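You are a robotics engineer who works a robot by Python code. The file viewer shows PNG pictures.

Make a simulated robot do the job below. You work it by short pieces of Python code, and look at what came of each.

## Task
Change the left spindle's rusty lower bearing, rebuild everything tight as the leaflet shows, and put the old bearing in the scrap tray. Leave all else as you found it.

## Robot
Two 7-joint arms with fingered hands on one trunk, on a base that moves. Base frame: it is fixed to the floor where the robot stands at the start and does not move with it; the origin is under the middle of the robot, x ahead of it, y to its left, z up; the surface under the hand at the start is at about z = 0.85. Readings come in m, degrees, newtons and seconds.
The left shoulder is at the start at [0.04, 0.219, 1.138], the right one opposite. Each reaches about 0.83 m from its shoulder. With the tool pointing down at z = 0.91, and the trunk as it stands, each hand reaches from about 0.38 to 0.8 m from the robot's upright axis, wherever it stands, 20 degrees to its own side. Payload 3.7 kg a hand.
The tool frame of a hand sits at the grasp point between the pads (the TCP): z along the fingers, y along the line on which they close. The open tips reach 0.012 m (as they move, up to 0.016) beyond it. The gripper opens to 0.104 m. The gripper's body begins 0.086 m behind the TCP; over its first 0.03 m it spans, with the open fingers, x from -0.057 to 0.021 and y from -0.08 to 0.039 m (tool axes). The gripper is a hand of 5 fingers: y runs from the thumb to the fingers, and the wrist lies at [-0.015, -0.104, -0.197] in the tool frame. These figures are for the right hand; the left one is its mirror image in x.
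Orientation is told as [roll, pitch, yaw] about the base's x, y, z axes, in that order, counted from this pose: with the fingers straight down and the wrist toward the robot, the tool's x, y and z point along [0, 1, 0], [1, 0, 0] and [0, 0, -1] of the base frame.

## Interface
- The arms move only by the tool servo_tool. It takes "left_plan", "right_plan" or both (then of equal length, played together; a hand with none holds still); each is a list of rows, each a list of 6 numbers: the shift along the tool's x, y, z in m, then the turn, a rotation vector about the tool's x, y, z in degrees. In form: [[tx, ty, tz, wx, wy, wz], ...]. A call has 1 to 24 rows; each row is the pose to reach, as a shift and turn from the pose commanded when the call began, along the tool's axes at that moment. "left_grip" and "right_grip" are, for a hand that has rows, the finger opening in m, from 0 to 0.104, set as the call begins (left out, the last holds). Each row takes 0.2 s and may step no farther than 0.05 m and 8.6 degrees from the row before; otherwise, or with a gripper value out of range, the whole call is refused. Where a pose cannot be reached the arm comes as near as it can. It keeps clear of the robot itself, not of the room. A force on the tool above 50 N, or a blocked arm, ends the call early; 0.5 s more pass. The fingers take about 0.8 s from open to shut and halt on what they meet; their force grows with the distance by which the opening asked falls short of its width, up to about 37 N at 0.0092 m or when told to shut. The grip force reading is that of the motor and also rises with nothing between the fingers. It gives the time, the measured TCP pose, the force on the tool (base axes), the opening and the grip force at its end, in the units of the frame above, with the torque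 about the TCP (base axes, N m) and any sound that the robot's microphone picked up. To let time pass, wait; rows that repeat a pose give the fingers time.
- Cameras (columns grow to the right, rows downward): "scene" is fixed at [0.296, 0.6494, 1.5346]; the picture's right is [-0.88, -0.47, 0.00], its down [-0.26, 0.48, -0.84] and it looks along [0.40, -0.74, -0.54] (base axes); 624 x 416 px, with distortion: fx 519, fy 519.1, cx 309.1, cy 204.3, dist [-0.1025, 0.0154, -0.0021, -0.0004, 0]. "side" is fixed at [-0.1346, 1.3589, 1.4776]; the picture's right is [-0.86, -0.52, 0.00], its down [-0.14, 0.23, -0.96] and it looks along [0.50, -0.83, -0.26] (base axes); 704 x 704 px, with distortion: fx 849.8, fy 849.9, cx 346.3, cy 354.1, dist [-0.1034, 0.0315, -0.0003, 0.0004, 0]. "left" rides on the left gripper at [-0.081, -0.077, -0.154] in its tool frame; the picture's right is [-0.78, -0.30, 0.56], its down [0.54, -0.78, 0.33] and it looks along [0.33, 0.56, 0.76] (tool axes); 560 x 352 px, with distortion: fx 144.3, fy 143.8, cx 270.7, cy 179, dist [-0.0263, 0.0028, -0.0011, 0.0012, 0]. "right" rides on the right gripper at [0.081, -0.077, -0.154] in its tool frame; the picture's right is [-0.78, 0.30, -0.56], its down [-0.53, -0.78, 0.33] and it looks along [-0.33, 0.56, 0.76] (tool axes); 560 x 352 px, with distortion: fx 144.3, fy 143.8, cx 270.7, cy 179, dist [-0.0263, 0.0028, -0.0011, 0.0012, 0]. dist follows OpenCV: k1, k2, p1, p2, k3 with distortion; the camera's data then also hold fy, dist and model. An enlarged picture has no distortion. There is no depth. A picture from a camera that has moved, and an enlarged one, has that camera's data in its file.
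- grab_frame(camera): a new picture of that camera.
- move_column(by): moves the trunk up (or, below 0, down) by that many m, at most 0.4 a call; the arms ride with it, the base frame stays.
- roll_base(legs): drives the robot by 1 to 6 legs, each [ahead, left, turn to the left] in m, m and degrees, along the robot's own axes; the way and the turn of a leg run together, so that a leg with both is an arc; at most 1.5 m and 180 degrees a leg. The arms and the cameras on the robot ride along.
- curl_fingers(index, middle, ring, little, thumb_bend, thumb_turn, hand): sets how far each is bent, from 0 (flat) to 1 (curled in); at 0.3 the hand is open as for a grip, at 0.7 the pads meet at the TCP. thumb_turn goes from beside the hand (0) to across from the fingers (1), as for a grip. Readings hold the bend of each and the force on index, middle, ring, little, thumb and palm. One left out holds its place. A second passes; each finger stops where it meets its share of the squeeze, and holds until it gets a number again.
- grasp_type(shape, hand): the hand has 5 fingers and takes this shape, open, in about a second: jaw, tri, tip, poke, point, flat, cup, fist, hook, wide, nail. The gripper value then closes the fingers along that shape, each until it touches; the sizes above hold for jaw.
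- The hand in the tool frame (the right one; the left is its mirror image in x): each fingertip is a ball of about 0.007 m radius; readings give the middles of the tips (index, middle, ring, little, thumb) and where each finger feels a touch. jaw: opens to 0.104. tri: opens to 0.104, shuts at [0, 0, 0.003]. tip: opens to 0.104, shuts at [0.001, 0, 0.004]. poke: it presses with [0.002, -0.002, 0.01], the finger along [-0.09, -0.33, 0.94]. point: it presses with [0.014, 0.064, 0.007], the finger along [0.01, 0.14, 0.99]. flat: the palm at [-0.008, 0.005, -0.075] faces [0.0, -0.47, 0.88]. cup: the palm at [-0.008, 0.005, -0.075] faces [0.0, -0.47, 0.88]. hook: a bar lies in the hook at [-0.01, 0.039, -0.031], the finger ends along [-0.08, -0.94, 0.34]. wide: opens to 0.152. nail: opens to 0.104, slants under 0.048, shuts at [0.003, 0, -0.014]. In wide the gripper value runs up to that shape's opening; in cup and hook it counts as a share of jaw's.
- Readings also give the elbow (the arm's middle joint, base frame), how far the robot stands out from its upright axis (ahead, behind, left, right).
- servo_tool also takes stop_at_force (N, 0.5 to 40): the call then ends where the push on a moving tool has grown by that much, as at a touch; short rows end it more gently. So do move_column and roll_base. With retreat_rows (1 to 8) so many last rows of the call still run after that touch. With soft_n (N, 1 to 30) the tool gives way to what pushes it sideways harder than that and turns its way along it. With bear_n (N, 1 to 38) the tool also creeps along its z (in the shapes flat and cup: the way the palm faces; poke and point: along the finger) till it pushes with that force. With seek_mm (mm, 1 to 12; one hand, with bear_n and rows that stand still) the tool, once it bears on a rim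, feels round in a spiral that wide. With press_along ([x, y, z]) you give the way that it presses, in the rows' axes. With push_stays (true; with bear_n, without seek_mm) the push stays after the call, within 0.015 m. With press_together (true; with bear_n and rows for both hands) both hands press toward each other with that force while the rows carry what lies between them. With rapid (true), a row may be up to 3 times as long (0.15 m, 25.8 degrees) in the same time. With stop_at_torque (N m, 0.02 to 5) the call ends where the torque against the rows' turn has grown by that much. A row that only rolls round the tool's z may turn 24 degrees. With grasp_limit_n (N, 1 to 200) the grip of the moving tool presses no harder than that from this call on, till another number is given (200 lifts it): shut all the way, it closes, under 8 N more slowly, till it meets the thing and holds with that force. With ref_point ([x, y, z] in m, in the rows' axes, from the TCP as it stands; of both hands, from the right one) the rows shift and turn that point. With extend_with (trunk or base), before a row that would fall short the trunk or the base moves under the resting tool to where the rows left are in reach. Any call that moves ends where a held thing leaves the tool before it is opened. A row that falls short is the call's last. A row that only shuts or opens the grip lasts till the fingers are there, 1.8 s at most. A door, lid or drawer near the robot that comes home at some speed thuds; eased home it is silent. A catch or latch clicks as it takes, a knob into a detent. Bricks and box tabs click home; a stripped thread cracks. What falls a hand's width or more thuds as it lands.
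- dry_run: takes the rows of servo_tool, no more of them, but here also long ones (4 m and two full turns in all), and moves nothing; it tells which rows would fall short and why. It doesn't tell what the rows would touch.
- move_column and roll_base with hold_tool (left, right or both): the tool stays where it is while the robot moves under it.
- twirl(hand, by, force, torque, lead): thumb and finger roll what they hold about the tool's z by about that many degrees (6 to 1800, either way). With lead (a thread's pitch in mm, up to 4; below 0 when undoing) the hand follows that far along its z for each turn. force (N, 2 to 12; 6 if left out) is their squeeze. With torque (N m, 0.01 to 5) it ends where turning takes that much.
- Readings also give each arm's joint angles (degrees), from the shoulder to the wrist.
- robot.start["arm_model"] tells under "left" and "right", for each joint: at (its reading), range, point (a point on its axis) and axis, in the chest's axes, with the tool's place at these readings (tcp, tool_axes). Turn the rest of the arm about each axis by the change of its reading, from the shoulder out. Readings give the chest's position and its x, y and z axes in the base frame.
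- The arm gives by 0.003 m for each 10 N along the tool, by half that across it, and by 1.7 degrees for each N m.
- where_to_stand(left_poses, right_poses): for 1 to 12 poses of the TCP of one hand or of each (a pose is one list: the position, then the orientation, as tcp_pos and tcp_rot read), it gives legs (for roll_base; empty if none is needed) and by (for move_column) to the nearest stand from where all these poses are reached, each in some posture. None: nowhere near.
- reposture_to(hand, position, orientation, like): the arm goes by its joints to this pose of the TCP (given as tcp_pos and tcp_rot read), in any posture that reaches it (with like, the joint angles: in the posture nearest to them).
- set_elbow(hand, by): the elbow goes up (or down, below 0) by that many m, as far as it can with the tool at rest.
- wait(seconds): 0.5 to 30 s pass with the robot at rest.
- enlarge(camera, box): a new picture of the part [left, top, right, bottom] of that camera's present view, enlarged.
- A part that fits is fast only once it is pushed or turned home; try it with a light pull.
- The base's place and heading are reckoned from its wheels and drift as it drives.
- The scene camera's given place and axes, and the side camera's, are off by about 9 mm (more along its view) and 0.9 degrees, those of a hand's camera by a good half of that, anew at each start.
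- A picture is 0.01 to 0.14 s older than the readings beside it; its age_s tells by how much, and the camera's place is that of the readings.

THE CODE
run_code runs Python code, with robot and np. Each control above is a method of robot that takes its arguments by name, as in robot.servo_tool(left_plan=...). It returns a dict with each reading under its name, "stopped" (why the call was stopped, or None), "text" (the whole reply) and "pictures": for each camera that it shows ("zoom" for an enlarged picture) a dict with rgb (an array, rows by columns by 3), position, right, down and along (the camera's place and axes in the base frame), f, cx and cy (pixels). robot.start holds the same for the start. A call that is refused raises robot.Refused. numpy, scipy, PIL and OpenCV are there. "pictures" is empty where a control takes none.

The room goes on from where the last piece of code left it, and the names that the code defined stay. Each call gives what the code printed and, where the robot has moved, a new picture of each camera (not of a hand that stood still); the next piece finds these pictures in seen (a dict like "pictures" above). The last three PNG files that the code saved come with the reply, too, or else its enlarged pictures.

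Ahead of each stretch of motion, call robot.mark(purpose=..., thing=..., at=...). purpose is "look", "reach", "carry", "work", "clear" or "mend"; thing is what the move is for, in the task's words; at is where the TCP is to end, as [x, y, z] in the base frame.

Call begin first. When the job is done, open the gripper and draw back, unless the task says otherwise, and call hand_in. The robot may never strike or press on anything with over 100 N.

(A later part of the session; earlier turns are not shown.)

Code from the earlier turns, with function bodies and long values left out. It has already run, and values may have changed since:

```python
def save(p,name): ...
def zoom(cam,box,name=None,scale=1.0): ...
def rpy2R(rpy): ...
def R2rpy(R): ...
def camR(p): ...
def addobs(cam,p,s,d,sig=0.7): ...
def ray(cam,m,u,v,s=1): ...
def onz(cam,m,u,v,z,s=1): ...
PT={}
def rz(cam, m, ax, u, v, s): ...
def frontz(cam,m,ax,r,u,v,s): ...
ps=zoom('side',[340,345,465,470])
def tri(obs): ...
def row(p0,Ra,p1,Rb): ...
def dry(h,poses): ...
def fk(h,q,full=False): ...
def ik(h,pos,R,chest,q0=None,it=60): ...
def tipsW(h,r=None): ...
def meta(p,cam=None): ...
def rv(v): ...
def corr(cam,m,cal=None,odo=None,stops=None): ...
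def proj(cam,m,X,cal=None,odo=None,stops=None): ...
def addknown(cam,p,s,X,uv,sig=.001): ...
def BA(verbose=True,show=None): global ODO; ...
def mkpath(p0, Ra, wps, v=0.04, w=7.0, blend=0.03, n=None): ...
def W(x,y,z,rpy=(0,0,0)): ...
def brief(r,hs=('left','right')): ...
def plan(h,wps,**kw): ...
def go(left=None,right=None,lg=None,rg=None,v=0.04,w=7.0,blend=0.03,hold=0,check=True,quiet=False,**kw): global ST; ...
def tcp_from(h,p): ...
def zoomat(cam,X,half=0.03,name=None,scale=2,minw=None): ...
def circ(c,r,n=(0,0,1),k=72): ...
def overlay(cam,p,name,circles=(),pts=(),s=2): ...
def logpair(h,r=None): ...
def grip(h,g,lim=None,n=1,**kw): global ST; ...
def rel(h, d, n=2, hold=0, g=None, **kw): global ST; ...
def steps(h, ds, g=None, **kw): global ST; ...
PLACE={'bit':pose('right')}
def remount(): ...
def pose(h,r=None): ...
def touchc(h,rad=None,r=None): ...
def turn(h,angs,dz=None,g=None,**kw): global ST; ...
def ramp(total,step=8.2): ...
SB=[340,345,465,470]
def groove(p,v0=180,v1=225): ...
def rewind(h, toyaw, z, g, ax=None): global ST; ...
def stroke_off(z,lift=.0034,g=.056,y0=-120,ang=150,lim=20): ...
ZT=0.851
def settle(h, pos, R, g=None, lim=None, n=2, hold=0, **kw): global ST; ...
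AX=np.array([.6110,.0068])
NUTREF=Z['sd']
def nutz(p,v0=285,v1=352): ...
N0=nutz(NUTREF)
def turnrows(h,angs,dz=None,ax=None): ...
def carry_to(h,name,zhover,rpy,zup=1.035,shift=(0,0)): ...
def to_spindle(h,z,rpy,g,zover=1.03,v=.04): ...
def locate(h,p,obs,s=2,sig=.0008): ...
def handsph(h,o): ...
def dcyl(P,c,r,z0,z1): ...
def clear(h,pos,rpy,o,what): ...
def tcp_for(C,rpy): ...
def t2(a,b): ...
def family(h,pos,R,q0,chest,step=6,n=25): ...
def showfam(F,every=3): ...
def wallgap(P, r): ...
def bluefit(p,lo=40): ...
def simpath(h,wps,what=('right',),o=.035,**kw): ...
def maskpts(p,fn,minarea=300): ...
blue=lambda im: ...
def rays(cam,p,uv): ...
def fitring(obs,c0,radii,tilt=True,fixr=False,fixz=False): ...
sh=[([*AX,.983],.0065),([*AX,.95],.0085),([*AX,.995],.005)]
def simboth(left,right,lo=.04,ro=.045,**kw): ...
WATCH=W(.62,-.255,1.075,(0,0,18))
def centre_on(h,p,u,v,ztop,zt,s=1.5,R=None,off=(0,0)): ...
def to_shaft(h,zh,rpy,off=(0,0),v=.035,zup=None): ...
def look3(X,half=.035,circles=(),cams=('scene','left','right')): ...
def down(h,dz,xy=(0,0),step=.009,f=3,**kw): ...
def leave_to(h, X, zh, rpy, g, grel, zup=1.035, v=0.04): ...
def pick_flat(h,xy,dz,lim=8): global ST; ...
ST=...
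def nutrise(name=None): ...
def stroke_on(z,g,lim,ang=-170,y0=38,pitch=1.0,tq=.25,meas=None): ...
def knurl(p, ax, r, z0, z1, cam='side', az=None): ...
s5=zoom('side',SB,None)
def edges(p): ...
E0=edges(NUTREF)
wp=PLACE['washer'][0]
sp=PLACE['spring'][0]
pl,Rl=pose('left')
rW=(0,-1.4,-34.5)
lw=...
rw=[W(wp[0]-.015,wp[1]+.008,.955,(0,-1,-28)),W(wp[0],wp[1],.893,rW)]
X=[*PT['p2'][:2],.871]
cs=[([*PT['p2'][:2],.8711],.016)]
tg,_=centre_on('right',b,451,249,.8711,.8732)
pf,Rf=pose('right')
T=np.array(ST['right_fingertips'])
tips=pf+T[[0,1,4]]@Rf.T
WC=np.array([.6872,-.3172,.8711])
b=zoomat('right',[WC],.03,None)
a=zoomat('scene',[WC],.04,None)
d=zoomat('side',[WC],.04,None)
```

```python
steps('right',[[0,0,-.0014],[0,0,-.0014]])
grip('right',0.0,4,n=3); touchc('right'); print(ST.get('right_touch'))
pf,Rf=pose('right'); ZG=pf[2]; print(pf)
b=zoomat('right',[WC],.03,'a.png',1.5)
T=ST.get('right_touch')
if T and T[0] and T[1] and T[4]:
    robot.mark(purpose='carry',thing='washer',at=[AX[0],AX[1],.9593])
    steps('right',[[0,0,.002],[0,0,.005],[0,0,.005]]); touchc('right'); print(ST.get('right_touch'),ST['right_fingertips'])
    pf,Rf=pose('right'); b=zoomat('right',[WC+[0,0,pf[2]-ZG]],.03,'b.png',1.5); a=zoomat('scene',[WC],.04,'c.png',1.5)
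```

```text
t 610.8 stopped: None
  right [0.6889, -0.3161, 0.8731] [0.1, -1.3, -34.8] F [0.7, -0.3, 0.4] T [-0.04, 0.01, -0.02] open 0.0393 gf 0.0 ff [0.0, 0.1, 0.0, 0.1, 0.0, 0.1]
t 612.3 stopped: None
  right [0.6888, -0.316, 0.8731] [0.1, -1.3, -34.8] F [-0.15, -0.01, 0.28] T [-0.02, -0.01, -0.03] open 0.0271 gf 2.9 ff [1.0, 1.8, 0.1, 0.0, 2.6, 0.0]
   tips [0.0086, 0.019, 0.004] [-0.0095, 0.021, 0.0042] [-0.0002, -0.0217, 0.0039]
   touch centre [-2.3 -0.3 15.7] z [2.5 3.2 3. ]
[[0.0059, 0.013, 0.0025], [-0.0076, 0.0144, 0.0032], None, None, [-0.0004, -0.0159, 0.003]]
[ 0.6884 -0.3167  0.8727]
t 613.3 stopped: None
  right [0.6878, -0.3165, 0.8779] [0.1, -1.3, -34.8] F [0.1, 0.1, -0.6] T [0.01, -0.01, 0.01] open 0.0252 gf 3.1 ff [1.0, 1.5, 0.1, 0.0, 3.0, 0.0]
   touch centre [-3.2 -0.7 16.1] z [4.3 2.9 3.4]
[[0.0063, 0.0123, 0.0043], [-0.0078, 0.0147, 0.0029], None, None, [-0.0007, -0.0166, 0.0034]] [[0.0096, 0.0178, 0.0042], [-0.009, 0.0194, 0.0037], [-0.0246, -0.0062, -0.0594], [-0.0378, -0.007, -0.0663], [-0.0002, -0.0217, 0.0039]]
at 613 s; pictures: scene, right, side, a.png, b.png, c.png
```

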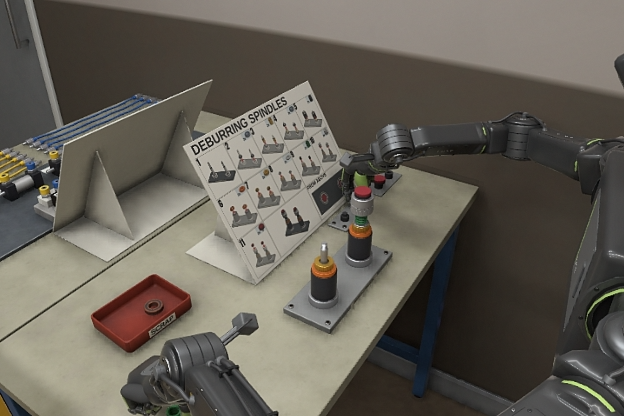

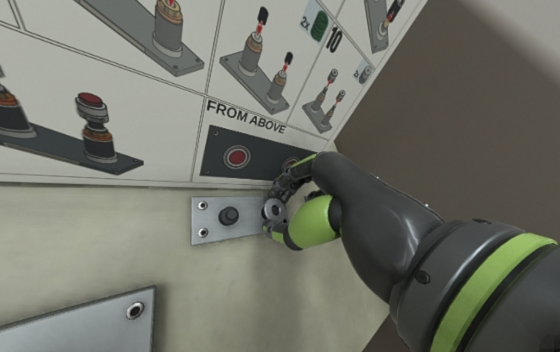

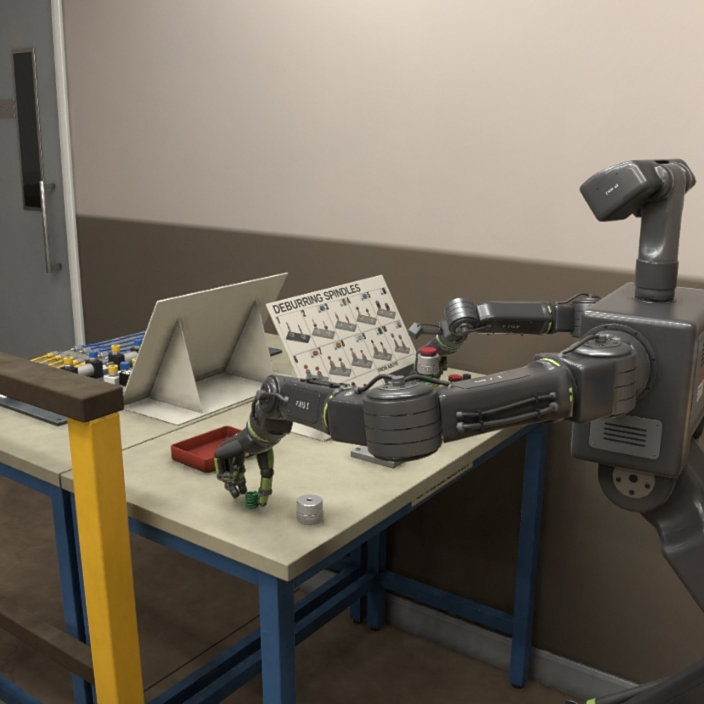

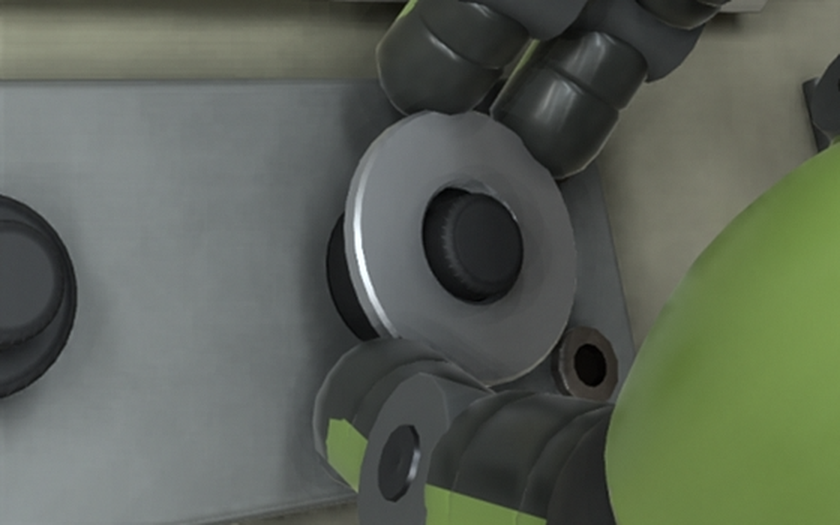

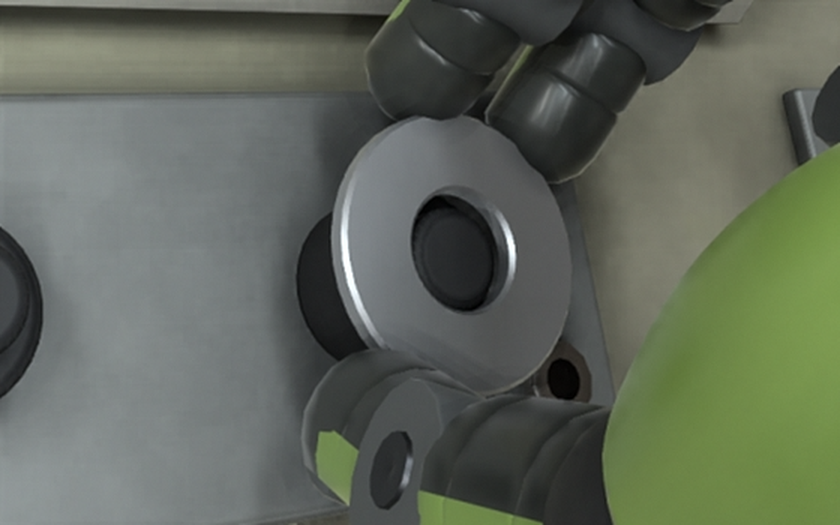

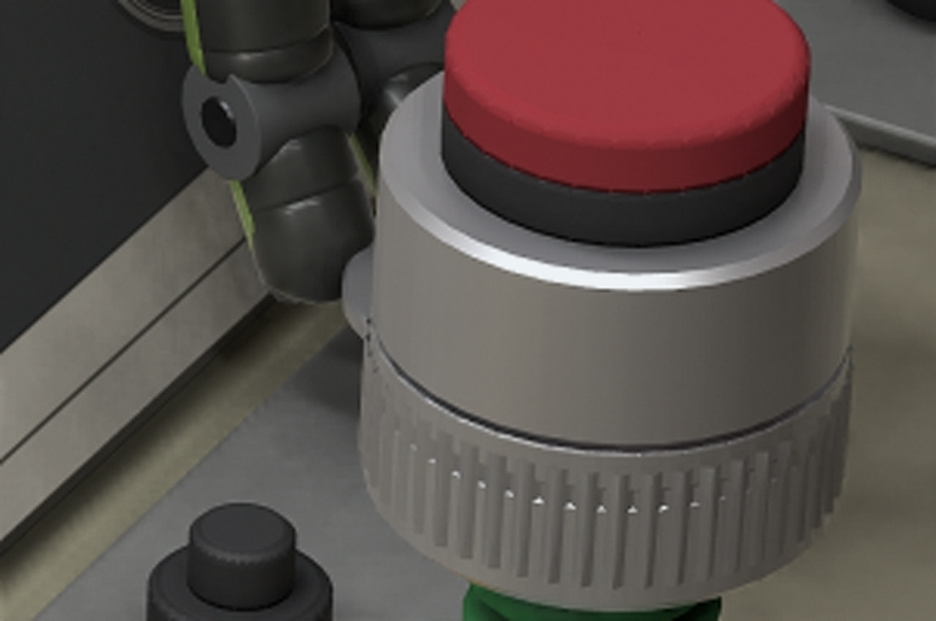

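```python
rS=(0,-1.3,15); T0=AX+[0,.0018]
wps=[(pf+[0,0,.07],Rf),W(.662,-.25,1.07,(0,-1.3,-15)),W(T0[0]+.003,T0[1]-.03,1.07,(0,-1.3,10)),W(T0[0],T0[1],1.03,rS),W(T0[0],T0[1],1.008,rS)]
simpath('right',wps,what=('right','shaft'),v=.03,blend=.04)
go(right=wps,v=.03,blend=.04); touchc('right')
pf,Rf=pose('right'); print('tcp',pf,R2rpy(Rf))
a,b,d=look3([[*AX,1.0]],.028,sh+[([*AX,pf[2]-.002],.0157)],cams=('scene','right','side'))
```

```text
[ 0.688 -0.317  0.892] [  69.   51.  -70.   96. -140.   86. -103.] el [ 0.363 -0.452  1.065] m 24 err 0.0 {'right': (38, 25), 'shaft': (180, 25)}
[ 0.688 -0.317  0.921] [  72.   51.  -69.   97. -137.   89. -104.] el [ 0.365 -0.452  1.076] m 26 err 0.0 {'right': (54, 25), 'shaft': (190, 25)}
[ 0.686 -0.312  0.949] [  75.   50.  -68.   98. -136.   93. -106.] el [ 0.37  -0.451  1.086] m 22 err 0.0 {'right': (74, 25), 'shaft': (199, 25)}
[ 0.682 -0.301  0.976] [  78.   51.  -66.   99. -133.   94. -110.] el [ 0.371 -0.452  1.096] m 21 err 0.0 {'right': (90, 25), 'shaft': (206, 25)}
[ 0.677 -0.288  1.001] [  80.   50.  -65.  101. -130.   95. -113.] el [ 0.374 -0.45   1.106] m 20 err 0.0 {'right': (103, 7), 'shaft': (213, 25)}
[ 0.671 -0.274  1.025] [  83.   49.  -64.  102. -127.   97. -116.] el [ 0.378 -0.447  1.115] m 18 err 0.0 {'right': (103, 6), 'shaft': (224, 25)}
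[ 0.666 -0.259  1.049] [  85.   48.  -63.  102. -124.   98. -119.] el [ 0.383 -0.443  1.125] m 17 err 0.0 {'right': (94, 5), 'shaft': (236, 25)}
[ 0.66  -0.236  1.065] [  87.   46.  -62.  103. -122.   99. -120.] el [ 0.391 -0.435  1.132] m 16 err 0.0 {'right': (78, 4), 'shaft': (234, 4)}
[ 0.653 -0.209  1.07 ] [  88.   44.  -62.  104. -121.  100. -120.] el [ 0.4   -0.424  1.135] m 15 err 0.0 {'right': (56, 4), 'shaft': (210, 4)}
[ 0.647 -0.181  1.07 ] [  88.   41.  -62.  105. -121.  100. -119.] el [ 0.41  -0.412  1.135] m 15 err 0.0 {'right': (37, 4), 'shaft': (184, 4)}
[ 0.641 -0.152  1.07 ] [  88.   38.  -63.  106. -121.  100. -118.] el [ 0.42  -0.398  1.136] m 15 err 0.0 {'right': (28, 4), 'shaft': (159, 4)}
[ 0.636 -0.124  1.07 ] [  89.   34.  -63.  106. -121.  100. -118.] el [ 0.43  -0.383  1.138] m 15 err 0.0 {'right': (28, 4), 'shaft': (135, 4)}
[ 0.63  -0.096  1.07 ] [  89.   31.  -64.  106. -120.  100. -117.] el [ 0.439 -0.367  1.139] m 15 err 0.0 {'right': (31, 4), 'shaft': (113, 4)}
[ 0.624 -0.068  1.07 ] [  90.   28.  -64.  105. -120.  100. -117.] el [ 0.448 -0.349  1.141] m 15 err 0.0 {'right': (46, 4), 'shaft': (93, 4)}
[ 0.618 -0.039  1.07 ] [  90.   24.  -65.  104. -120.  100. -117.] el [ 0.456 -0.33   1.142] m 15 err 0.0 {'right': (68, 4), 'shaft': (77, 0)}
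[ 0.613 -0.014  1.059] [  89.   21.  -66.  104. -121.   98. -118.] el [ 0.461 -0.315  1.137] m 17 err 0.0 {'right': (85, 15), 'shaft': (57, 0)}
[0.611 0.004 1.036] [  87.   20.  -68.  104. -123.   95. -118.] el [ 0.463 -0.307  1.125] m 20 err 0.0 {'right': (83, 15), 'shaft': (34, 0)}
[0.611 0.009 1.018] [  85.   20.  -69.  105. -125.   93. -118.] el [ 0.463 -0.307  1.114] m 22 err 0.0 {'right': (79, 15), 'shaft': (18, 4)}
[0.611 0.009 1.008] [  84.   20.  -70.  105. -126.   93. -118.] el [ 0.462 -0.308  1.109] m 22 err 0.0 {'right': (75, 15), 'shaft': (12, 4)}
t 617.5 stopped: None
  right [0.611, 0.0096, 1.0069] [-0.2, -1.1, 15.1] F [0.0, -0.6, -0.4] T [0.0, -0.02, 0.01] open 0.025 gf 3.1 ff [0.9, 1.8, 0.1, 0.1, 2.8, 0.0]
   touch centre [-2.5  0.3 15.6] z [4.  2.9 2.4]
tcp [0.6104 0.0088 1.0066] [-0.1945 -1.1374 15.1459]
at 618 s; pictures: scene, right, side, a.png, b.png, c.png
```

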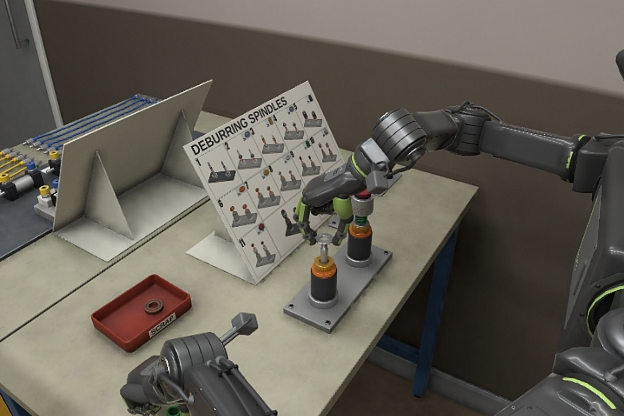

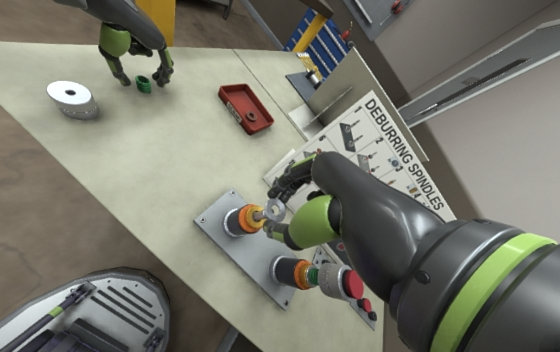

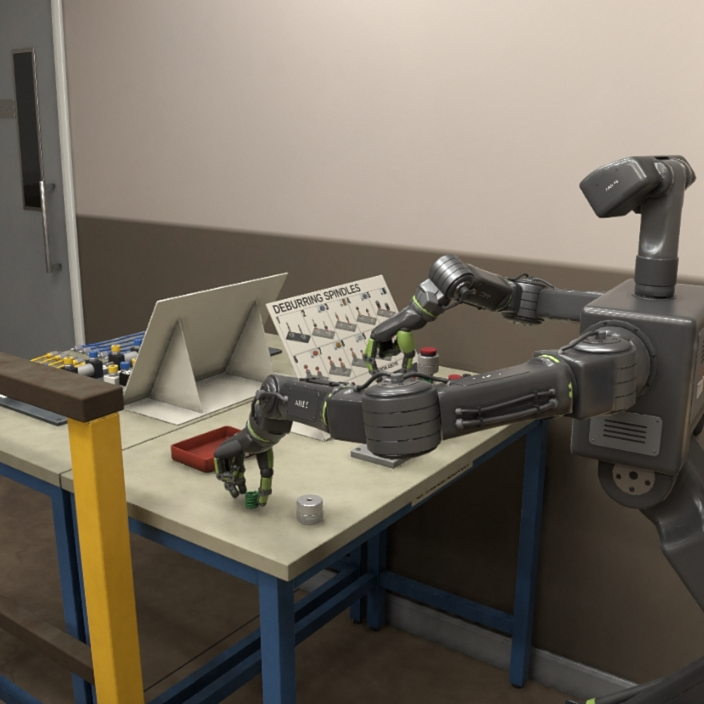

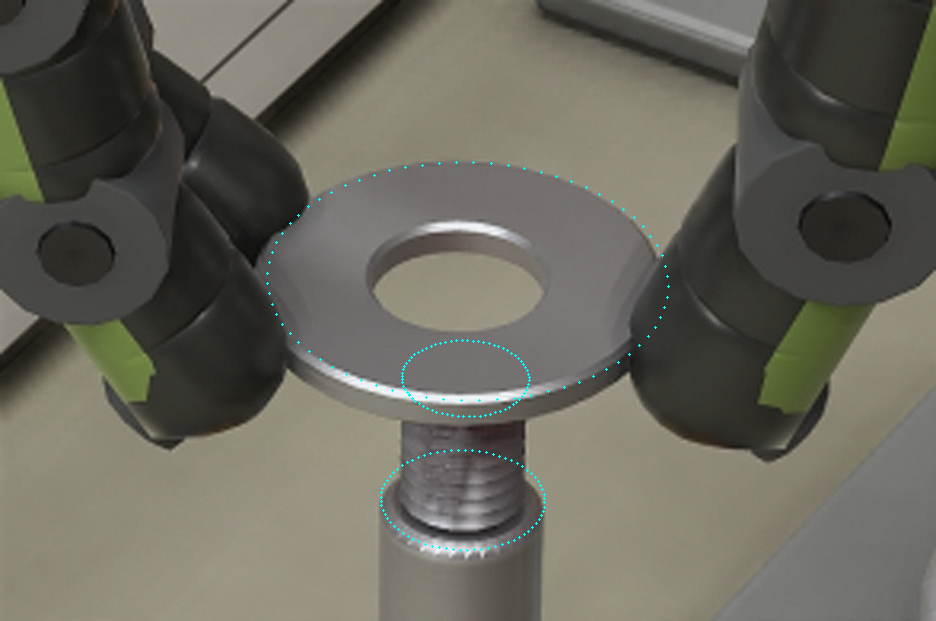

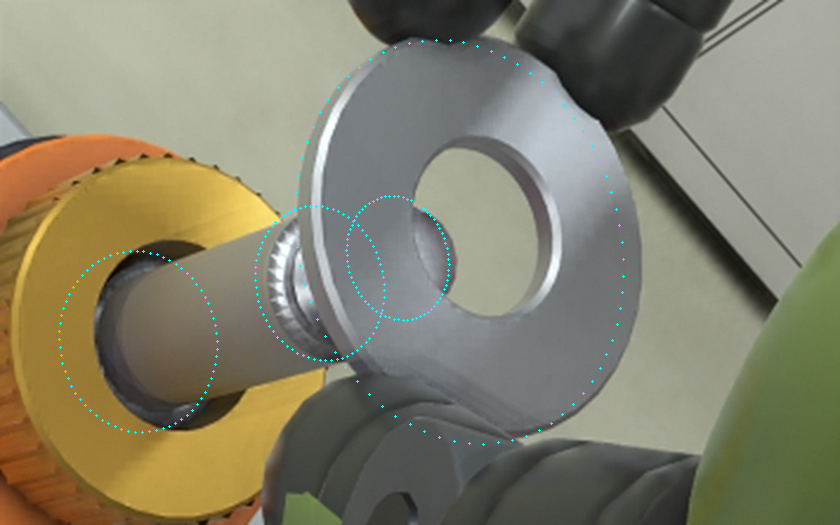

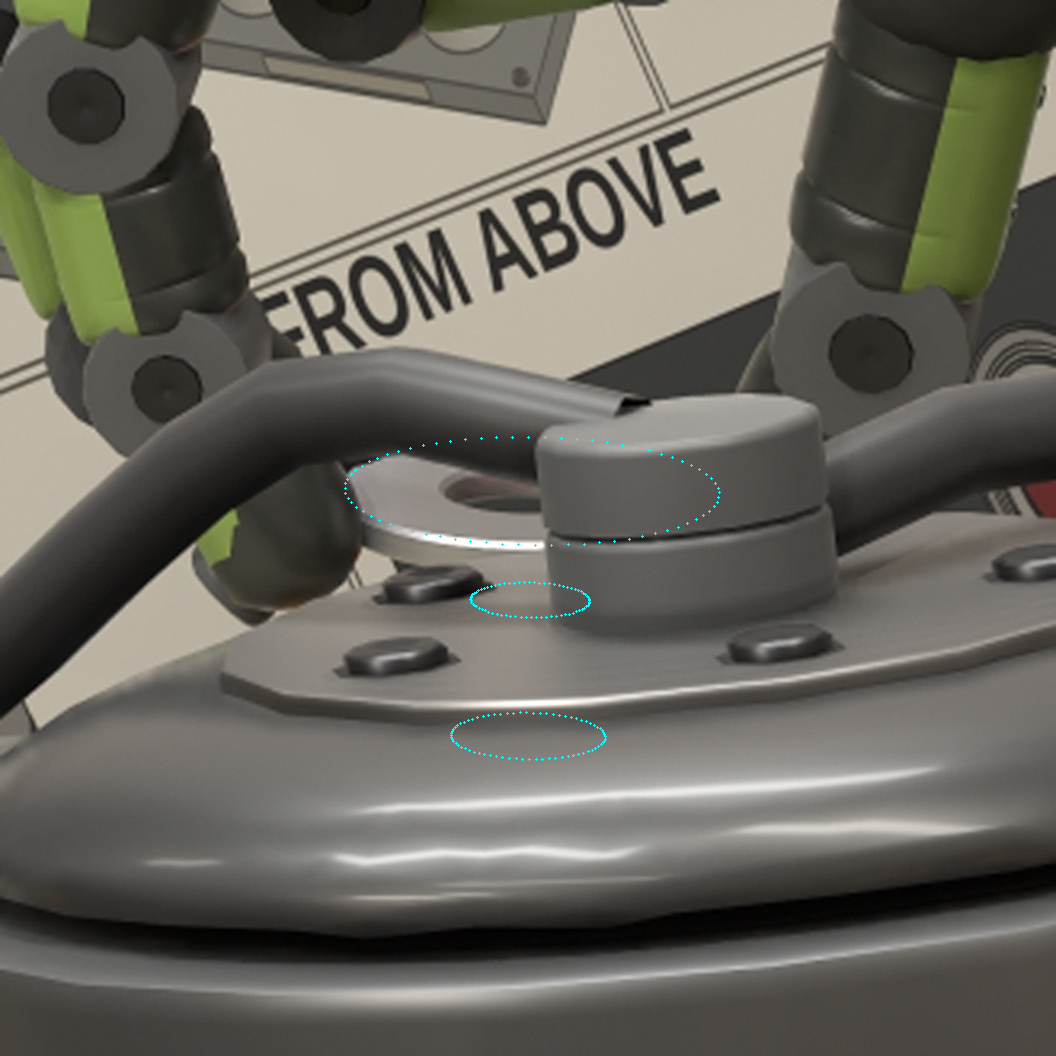

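```python
steps('right',[[-.0006,-.0002,-z] for z in(.003,.008,.013,.0165)],stop_at_force=1.5)
pf,Rf=pose('right'); print('tcp',pf,R2rpy(Rf))
a,b=look3([[*AX,.988]],.024,[([*AX,.983],.0065),([*AX,.995],.005),([*AX,pf[2]-.002],.0157)],cams=('scene','right'))
```

```text
t 618.8 stopped: None
  right [0.6112, 0.0091, 0.9891] [-0.1, -1.1, 15.1] F [-1.0, 0.1, -0.5] T [0.02, 0.01, 0.01] open 0.025 gf 3.0 ff [0.9, 1.8, 0.1, 0.0, 2.8, 0.0]
tcp [0.61   0.0092 0.9898] [-0.1316 -1.1437 15.1013]
at 619 s; pictures: scene, right, side, a.png, b.png
```

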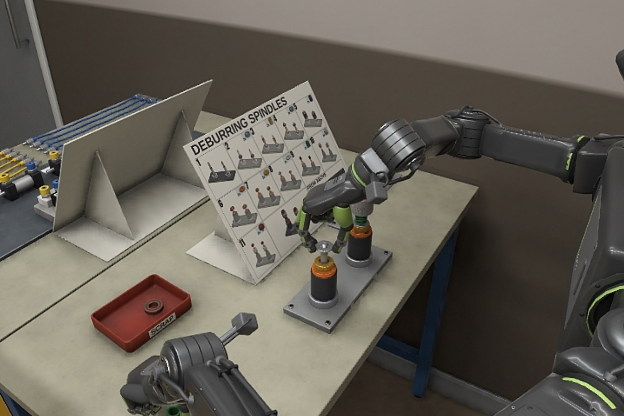

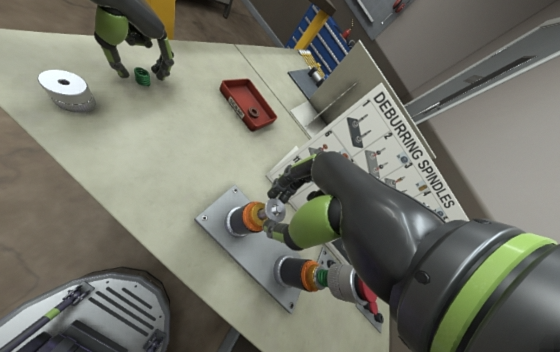

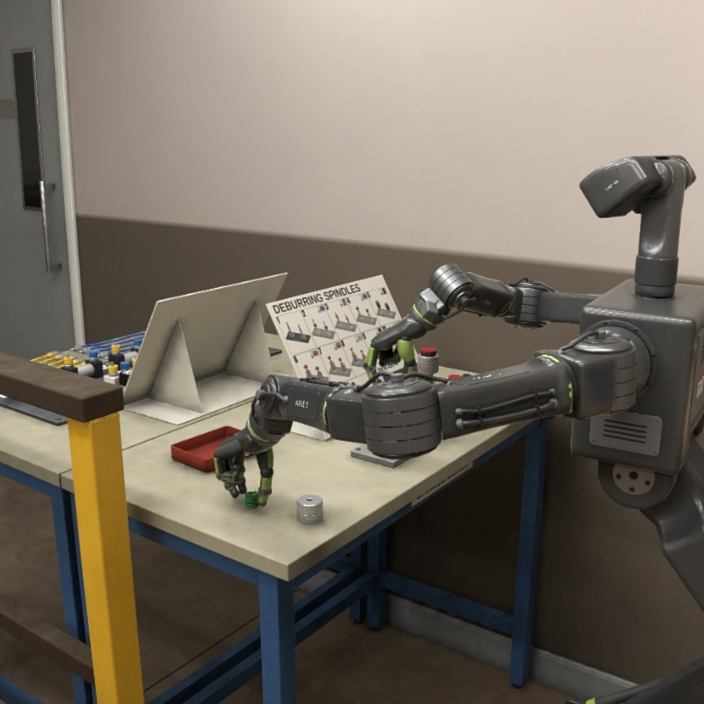

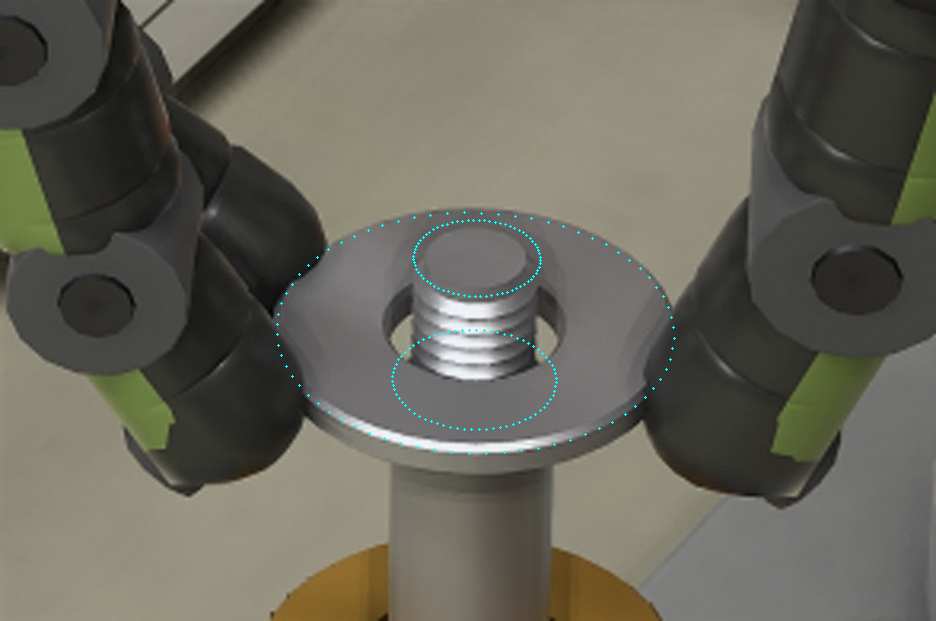

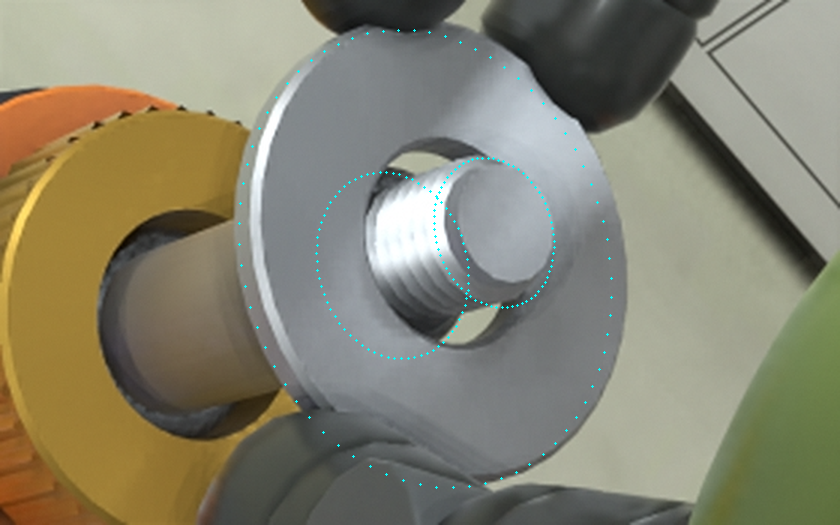

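```python
steps('right',[[0,-z*.012,-z] for z in(.002,.0045,.008,.014,.020,.025,.028,.030,.031)],stop_at_force=2)
pf,Rf=pose('right'); print('tcp',pf,R2rpy(Rf))
a,b=look3([[*AX,.96]],.03,[([*AX,.9572],.0157)],cams=('scene','right'))
```

```text
t 620.8 stopped: None
  right [0.6091, 0.0095, 0.9609] [-0.1, -1.2, 15.1] F [0.6, 0.7, 1.1] T [0.04, -0.02, 0.01] open 0.0254 gf 3.0 ff [1.8, 2.1, 0.0, 0.1, 3.6, 0.0]
tcp [0.6093 0.0096 0.9601] [-0.1538 -1.2053 15.1011]
at 621 s; pictures: scene, right, side, a.png, b.png
```

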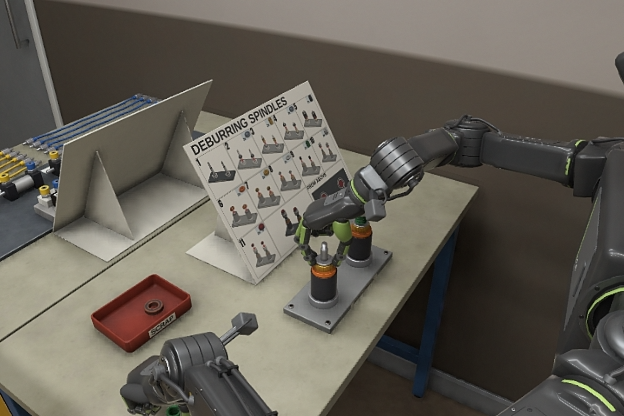

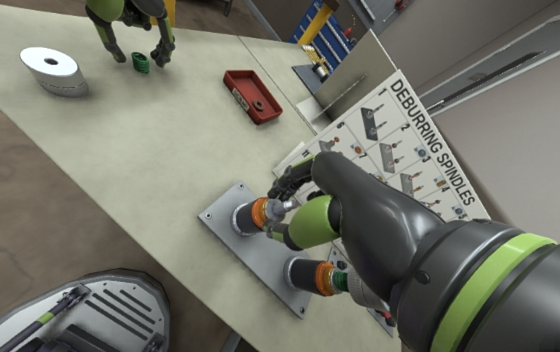

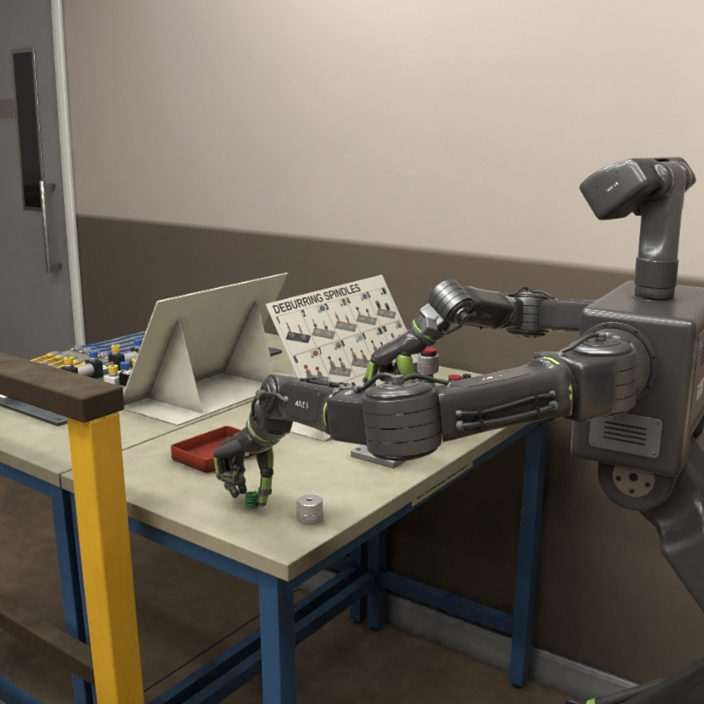

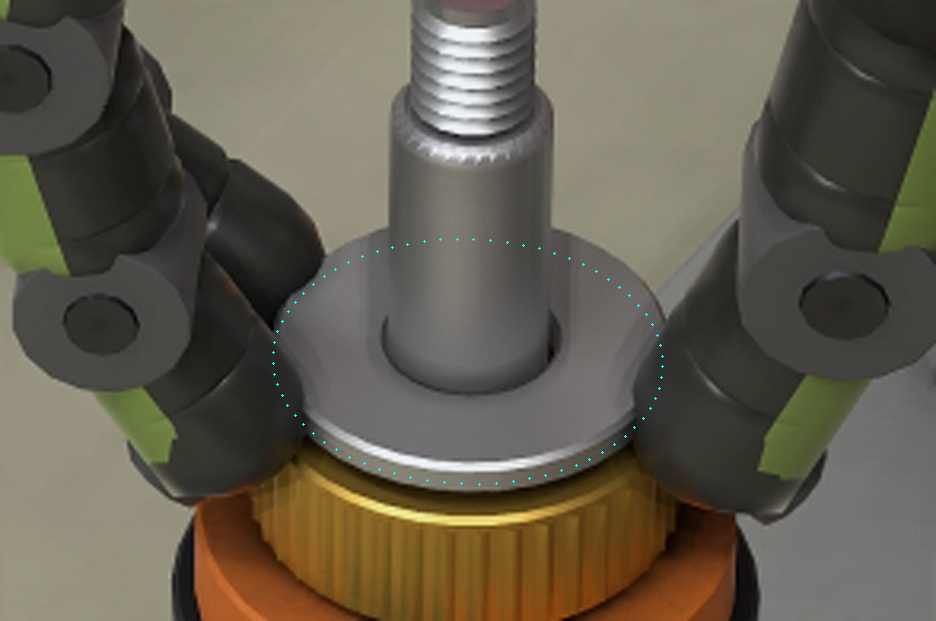

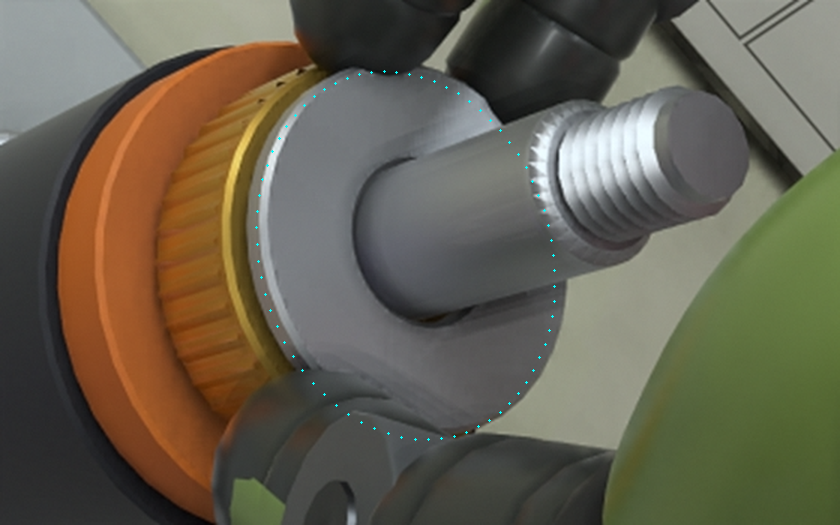

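```python
robot.mark(purpose='clear',thing='washer',at=[AX[0],AX[1],.961])
grip('right',.045,n=1)
a=zoomat('scene',[[*AX,.957]],.03,None); overlay('scene',a,'a.png',circles=[([*AX,.9572],.0157)],s=1.5)
pf,Rf=pose('left'); print(pf)
b=zoomat('left',[[sp[0],sp[1],.87]],.03,None); overlay('left',b,'b.png',circles=[([pf[0],pf[1],.8765],.0115),([pf[0],pf[1],.851],.0115)],s=1.5)
d=zoomat('side',[[sp[0],sp[1],.865]],.035,None); overlay('side',d,'c.png',circles=[([pf[0],pf[1],.8765],.0115),([pf[0],pf[1],.851],.0115)],s=1)
```

```text
t 622.0 stopped: None
  right [0.6093, 0.0095, 0.9593] [-0.1, -1.1, 15.1] F [0.03, -0.04, 0.83] T [-0.01, -0.03, -0.01] open 0.0437 gf 0.1 ff [0.1, 0.0, 0.1, 0.1, 0.0, 0.0]
   tips [0.0088, 0.0282, 0.0043] [-0.0087, 0.0299, 0.0037] [-0.0002, -0.0314, 0.0023]
[0.692  0.3394 0.8731]
at 622 s; pictures: scene, right, side, a.png, b.png, c.png
```

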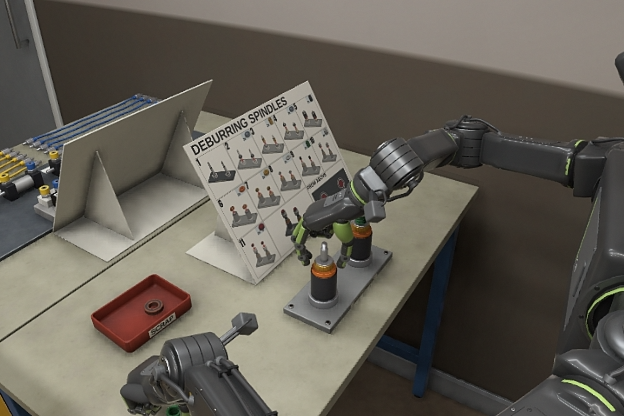

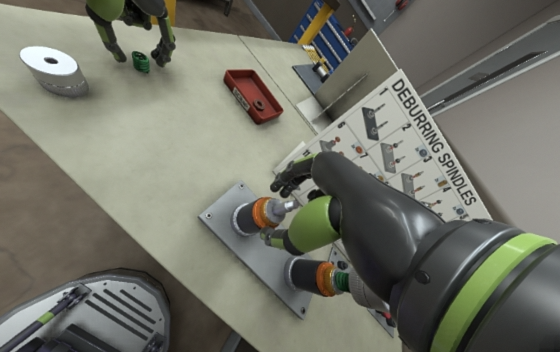

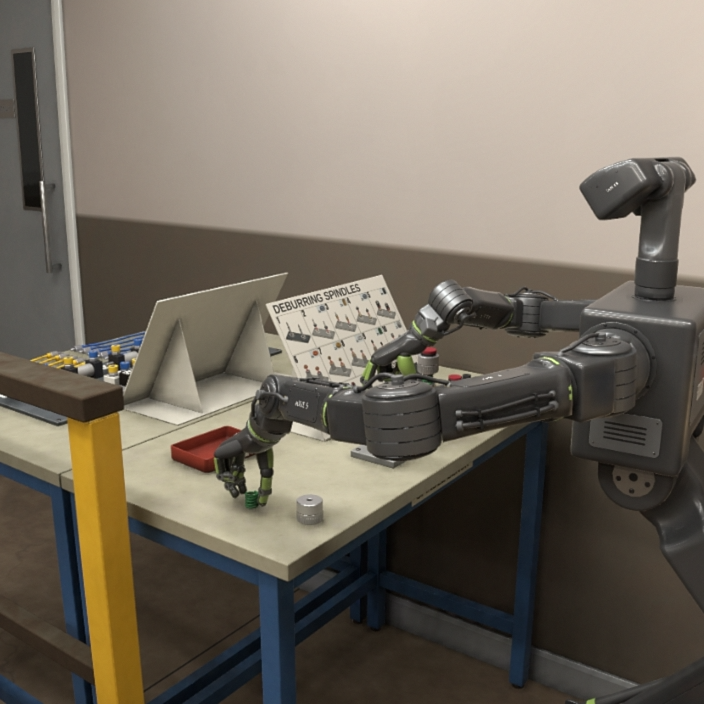

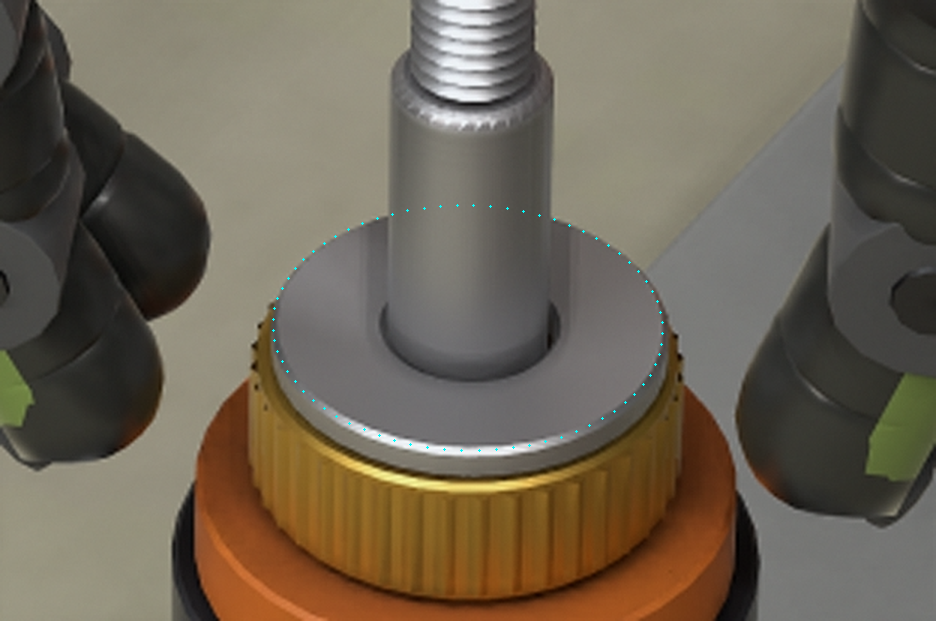

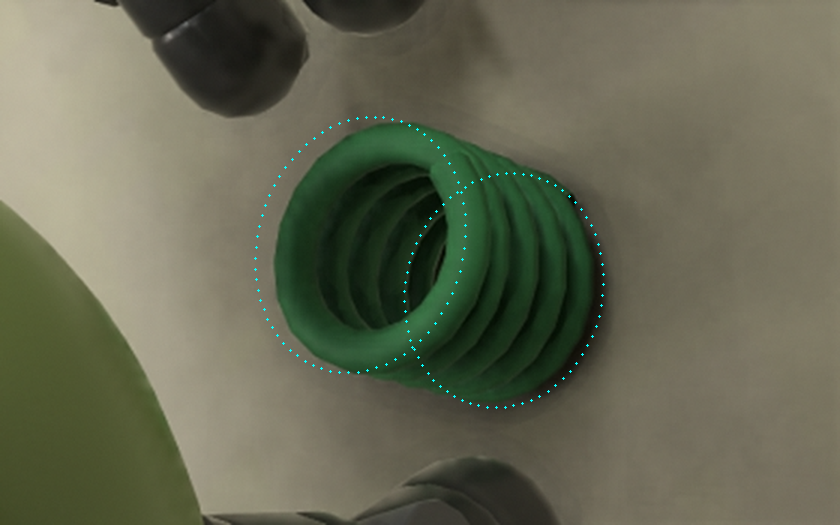

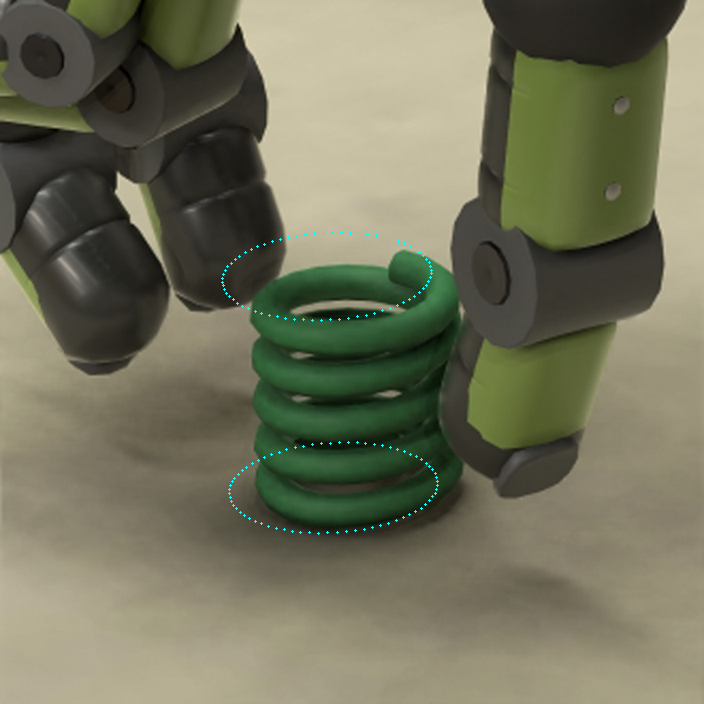

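```python
robot.mark(purpose='reach',thing='spring',at=[float(sp[0]),float(sp[1]),.87])
tg,Rg=centre_on('left',b,380,246,.875,.870); tg[:2]=.6*tg[:2]+.4*np.array([.6912,.3372]); print(tg)
settle('left',tg,Rg,g=.032,hold=1)
grip('left',0.0,9,n=2); touchc('left')
pf,Rf=pose('left'); ZG=pf[2]; print(pf)
T=ST['left_touch']; assert T[0] and T[1] and T[4]
pr,Rr=pose('right'); T0=AX+[.0012,.0005]; zh=.995+(ZG-ZT)+.007
lw=[(pf+[0,0,.07],Rf),W(.63,.08,zh+.02,(0,0,-10)),W(T0[0],T0[1],zh+.018,(0,0,-10)),W(T0[0],T0[1],zh,(0,0,-10))]
rw=[(np.array([pr[0],pr[1],1.08]),Rr),WATCH]
simboth(lw,rw,lo=.02,v=.035,blend=.03)
```

```text
part [0.691  0.3382 0.875 ] rel [-1.2 -1.4  1.9]
[0.691  0.3376 0.87  ]
   corr [-1.1 -1.7 -3.1] [0. 0. 0.]
t 622.9 stopped: None
  left [0.6901, 0.3368, 0.8698] [-0.2, 0.2, -10.0] F [0.2, 0.4, 0.5] T [-0.01, -0.01, -0.01] open 0.0328 gf 0.0 ff [0.0, 0.0, 0.1, 0.0, 0.0, 0.0]
t 624.2 stopped: None
  left [0.6902, 0.3367, 0.8701] [-0.2, 0.2, -10.1] F [-0.17, 0.12, 0.1] T [-0.03, -0.01, -0.01] open 0.0166 gf 6.7 ff [3.7, 2.2, 0.0, 0.0, 5.9, 0.0]
   tips [-0.0097, 0.0137, 0.0043] [0.0089, 0.0135, 0.003] [0.0, -0.017, 0.0033]
   touch centre [-0.5  0.3 11.4] z [4.3 2.6 3.1]
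[0.6907 0.3367 0.8695]
[0.691 0.337 0.886] [0.609 0.01  0.973] gap 0.172 R elbow [ 0.458 -0.31   1.09 ] m 51 25 {'right': (68, 18), 'shaft': (-2, 10)}
[0.691 0.336 0.918] [0.609 0.01  1.001] gap 0.17 R elbow [ 0.461 -0.307  1.105] m 52 23 {'right': (75, 15), 'shaft': (14, 0)}
[0.687 0.32  0.944] [0.609 0.01  1.029] gap 0.156 R elbow [ 0.463 -0.303  1.121] m 51 21 {'right': (84, 15), 'shaft': (29, 0)}
[0.68  0.292 0.957] [0.609 0.01  1.056] gap 0.137 R elbow [ 0.464 -0.299  1.137] m 47 19 {'right': (100, 15), 'shaft': (54, 0)}
[0.673 0.262 0.969] [ 0.61  -0.006  1.077] gap 0.129 R elbow [ 0.461 -0.309  1.147] m 44 17 {'right': (98, 4), 'shaft': (74, 0)}
[0.666 0.233 0.98 ] [ 0.611 -0.033  1.079] gap 0.119 R elbow [ 0.453 -0.333  1.144] m 42 18 {'right': (75, 4), 'shaft': (80, 0)}
[0.659 0.204 0.992] [ 0.612 -0.061  1.079] gap 0.11 R elbow [ 0.443 -0.356  1.14 ] m 40 19 {'right': (54, 4), 'shaft': (92, 0)}
[0.652 0.175 1.003] [ 0.613 -0.089  1.078] gap 0.1 R elbow [ 0.432 -0.378  1.136] m 38 20 {'right': (39, 4), 'shaft': (109, 0)}
[0.645 0.145 1.015] [ 0.614 -0.116  1.078] gap 0.092 R elbow [ 0.418 -0.398  1.132] m 38 21 {'right': (36, 4), 'shaft': (129, 0)}
[0.639 0.116 1.026] [ 0.615 -0.144  1.077] gap 0.085 R elbow [ 0.404 -0.417  1.129] m 38 22 {'right': (36, 4), 'shaft': (152, 0)}
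[0.631 0.086 1.036] [ 0.617 -0.172  1.077] gap 0.079 R elbow [ 0.389 -0.435  1.126] m 38 23 {'right': (42, 4), 'shaft': (176, 0)}
[0.624 0.055 1.04 ] [ 0.618 -0.2    1.076] gap 0.074 R elbow [ 0.373 -0.45   1.124] m 36 25 {'right': (57, 0), 'shaft': (201, 0)}
[0.616 0.024 1.039] [ 0.619 -0.227  1.076] gap 0.07 R elbow [ 0.358 -0.463  1.122] m 35 22 {'right': (76, 0), 'shaft': (226, 0)}
[0.612 0.007 1.031] [ 0.62  -0.246  1.075] gap 0.074 R elbow [ 0.348 -0.471  1.121] m 35 19 {'right': (90, 0), 'shaft': (243, 0)}
[0.612 0.007 1.02 ] [ 0.62  -0.255  1.075] gap 0.087 R elbow [ 0.343 -0.475  1.121] m 36 17 {'right': (98, 0), 'shaft': (252, 0)}
at 624 s; pictures: scene, left, side
```

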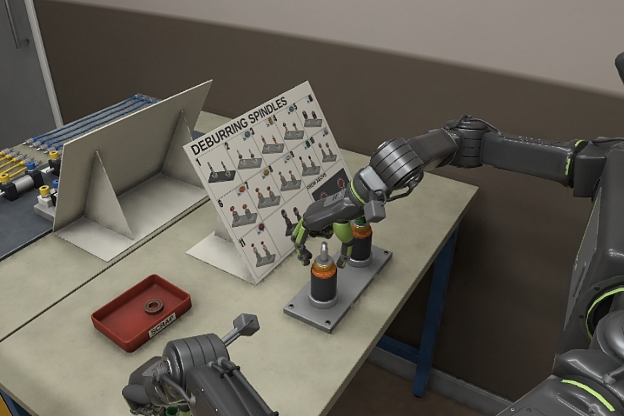

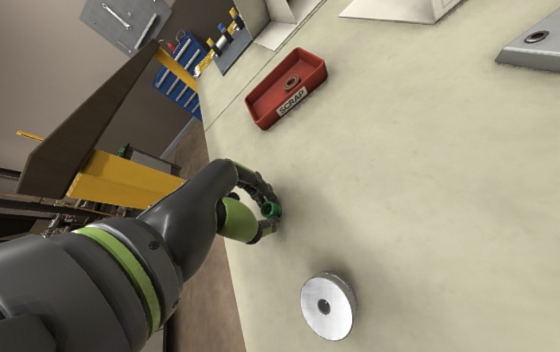

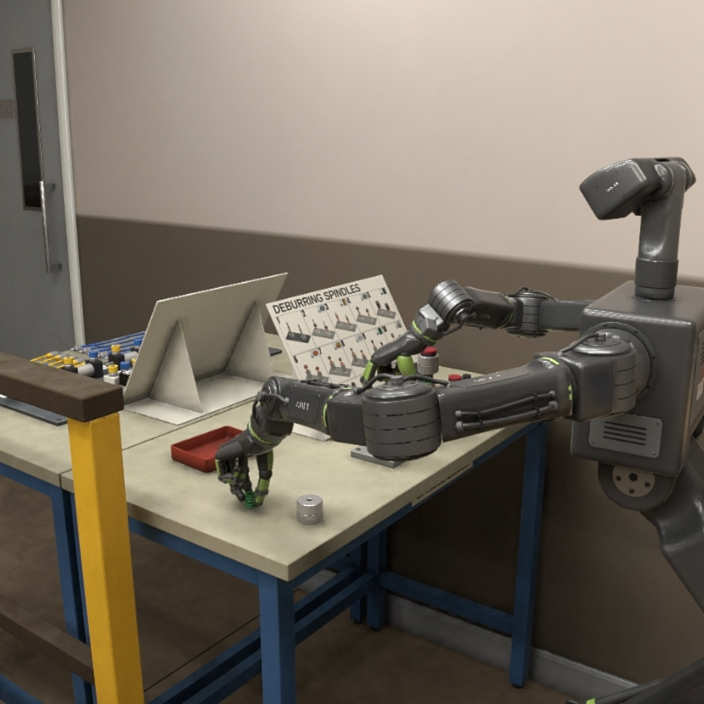

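```python
robot.mark(purpose='carry',thing='spring',at=[AX[0],AX[1],.976])
go(left=lw,right=rw,v=.035,blend=.03); print(ST['right_elbow']); touchc('left')
pf,Rf=pose('left'); print('tcp',pf,R2rpy(Rf)); zb=pf[2]-(ZG-ZT)
a,b,d=look3([[*AX,1.0]],.03,sh+[([*AX,zb+.002],.0115),([*AX,zb+.023],.0115)],cams=('side','left','right'))
```

```text
t 628.4 stopped: None
  left [0.6132, 0.0053, 1.019] [-0.1, 0.2, -10.0] F [-0.6, 0.3, -1.2] T [-0.03, 0.0, -0.01] open 0.0152 gf 9.1 ff [5.7, 3.6, 0.1, 0.0, 8.6, 0.0]
  right [0.6217, -0.2562, 1.0742] [-0.1, -0.1, 17.7] F [-0.2, -0.1, 0.8] T [-0.01, 0.01, 0.0] open 0.0441 gf 0.0 ff [0.1, 0.1, 0.0, 0.1, 0.0, 0.0]
[0.3422, -0.4773, 1.124]
   touch centre [-1.2  0.5 11.6] z [4.8 3.7 3.9]
tcp [0.6126 0.0057 1.0191] [-0.0534  0.2269 -9.9587]
at 628 s; pictures: scene, right, left, side, a.png, b.png, c.png
```

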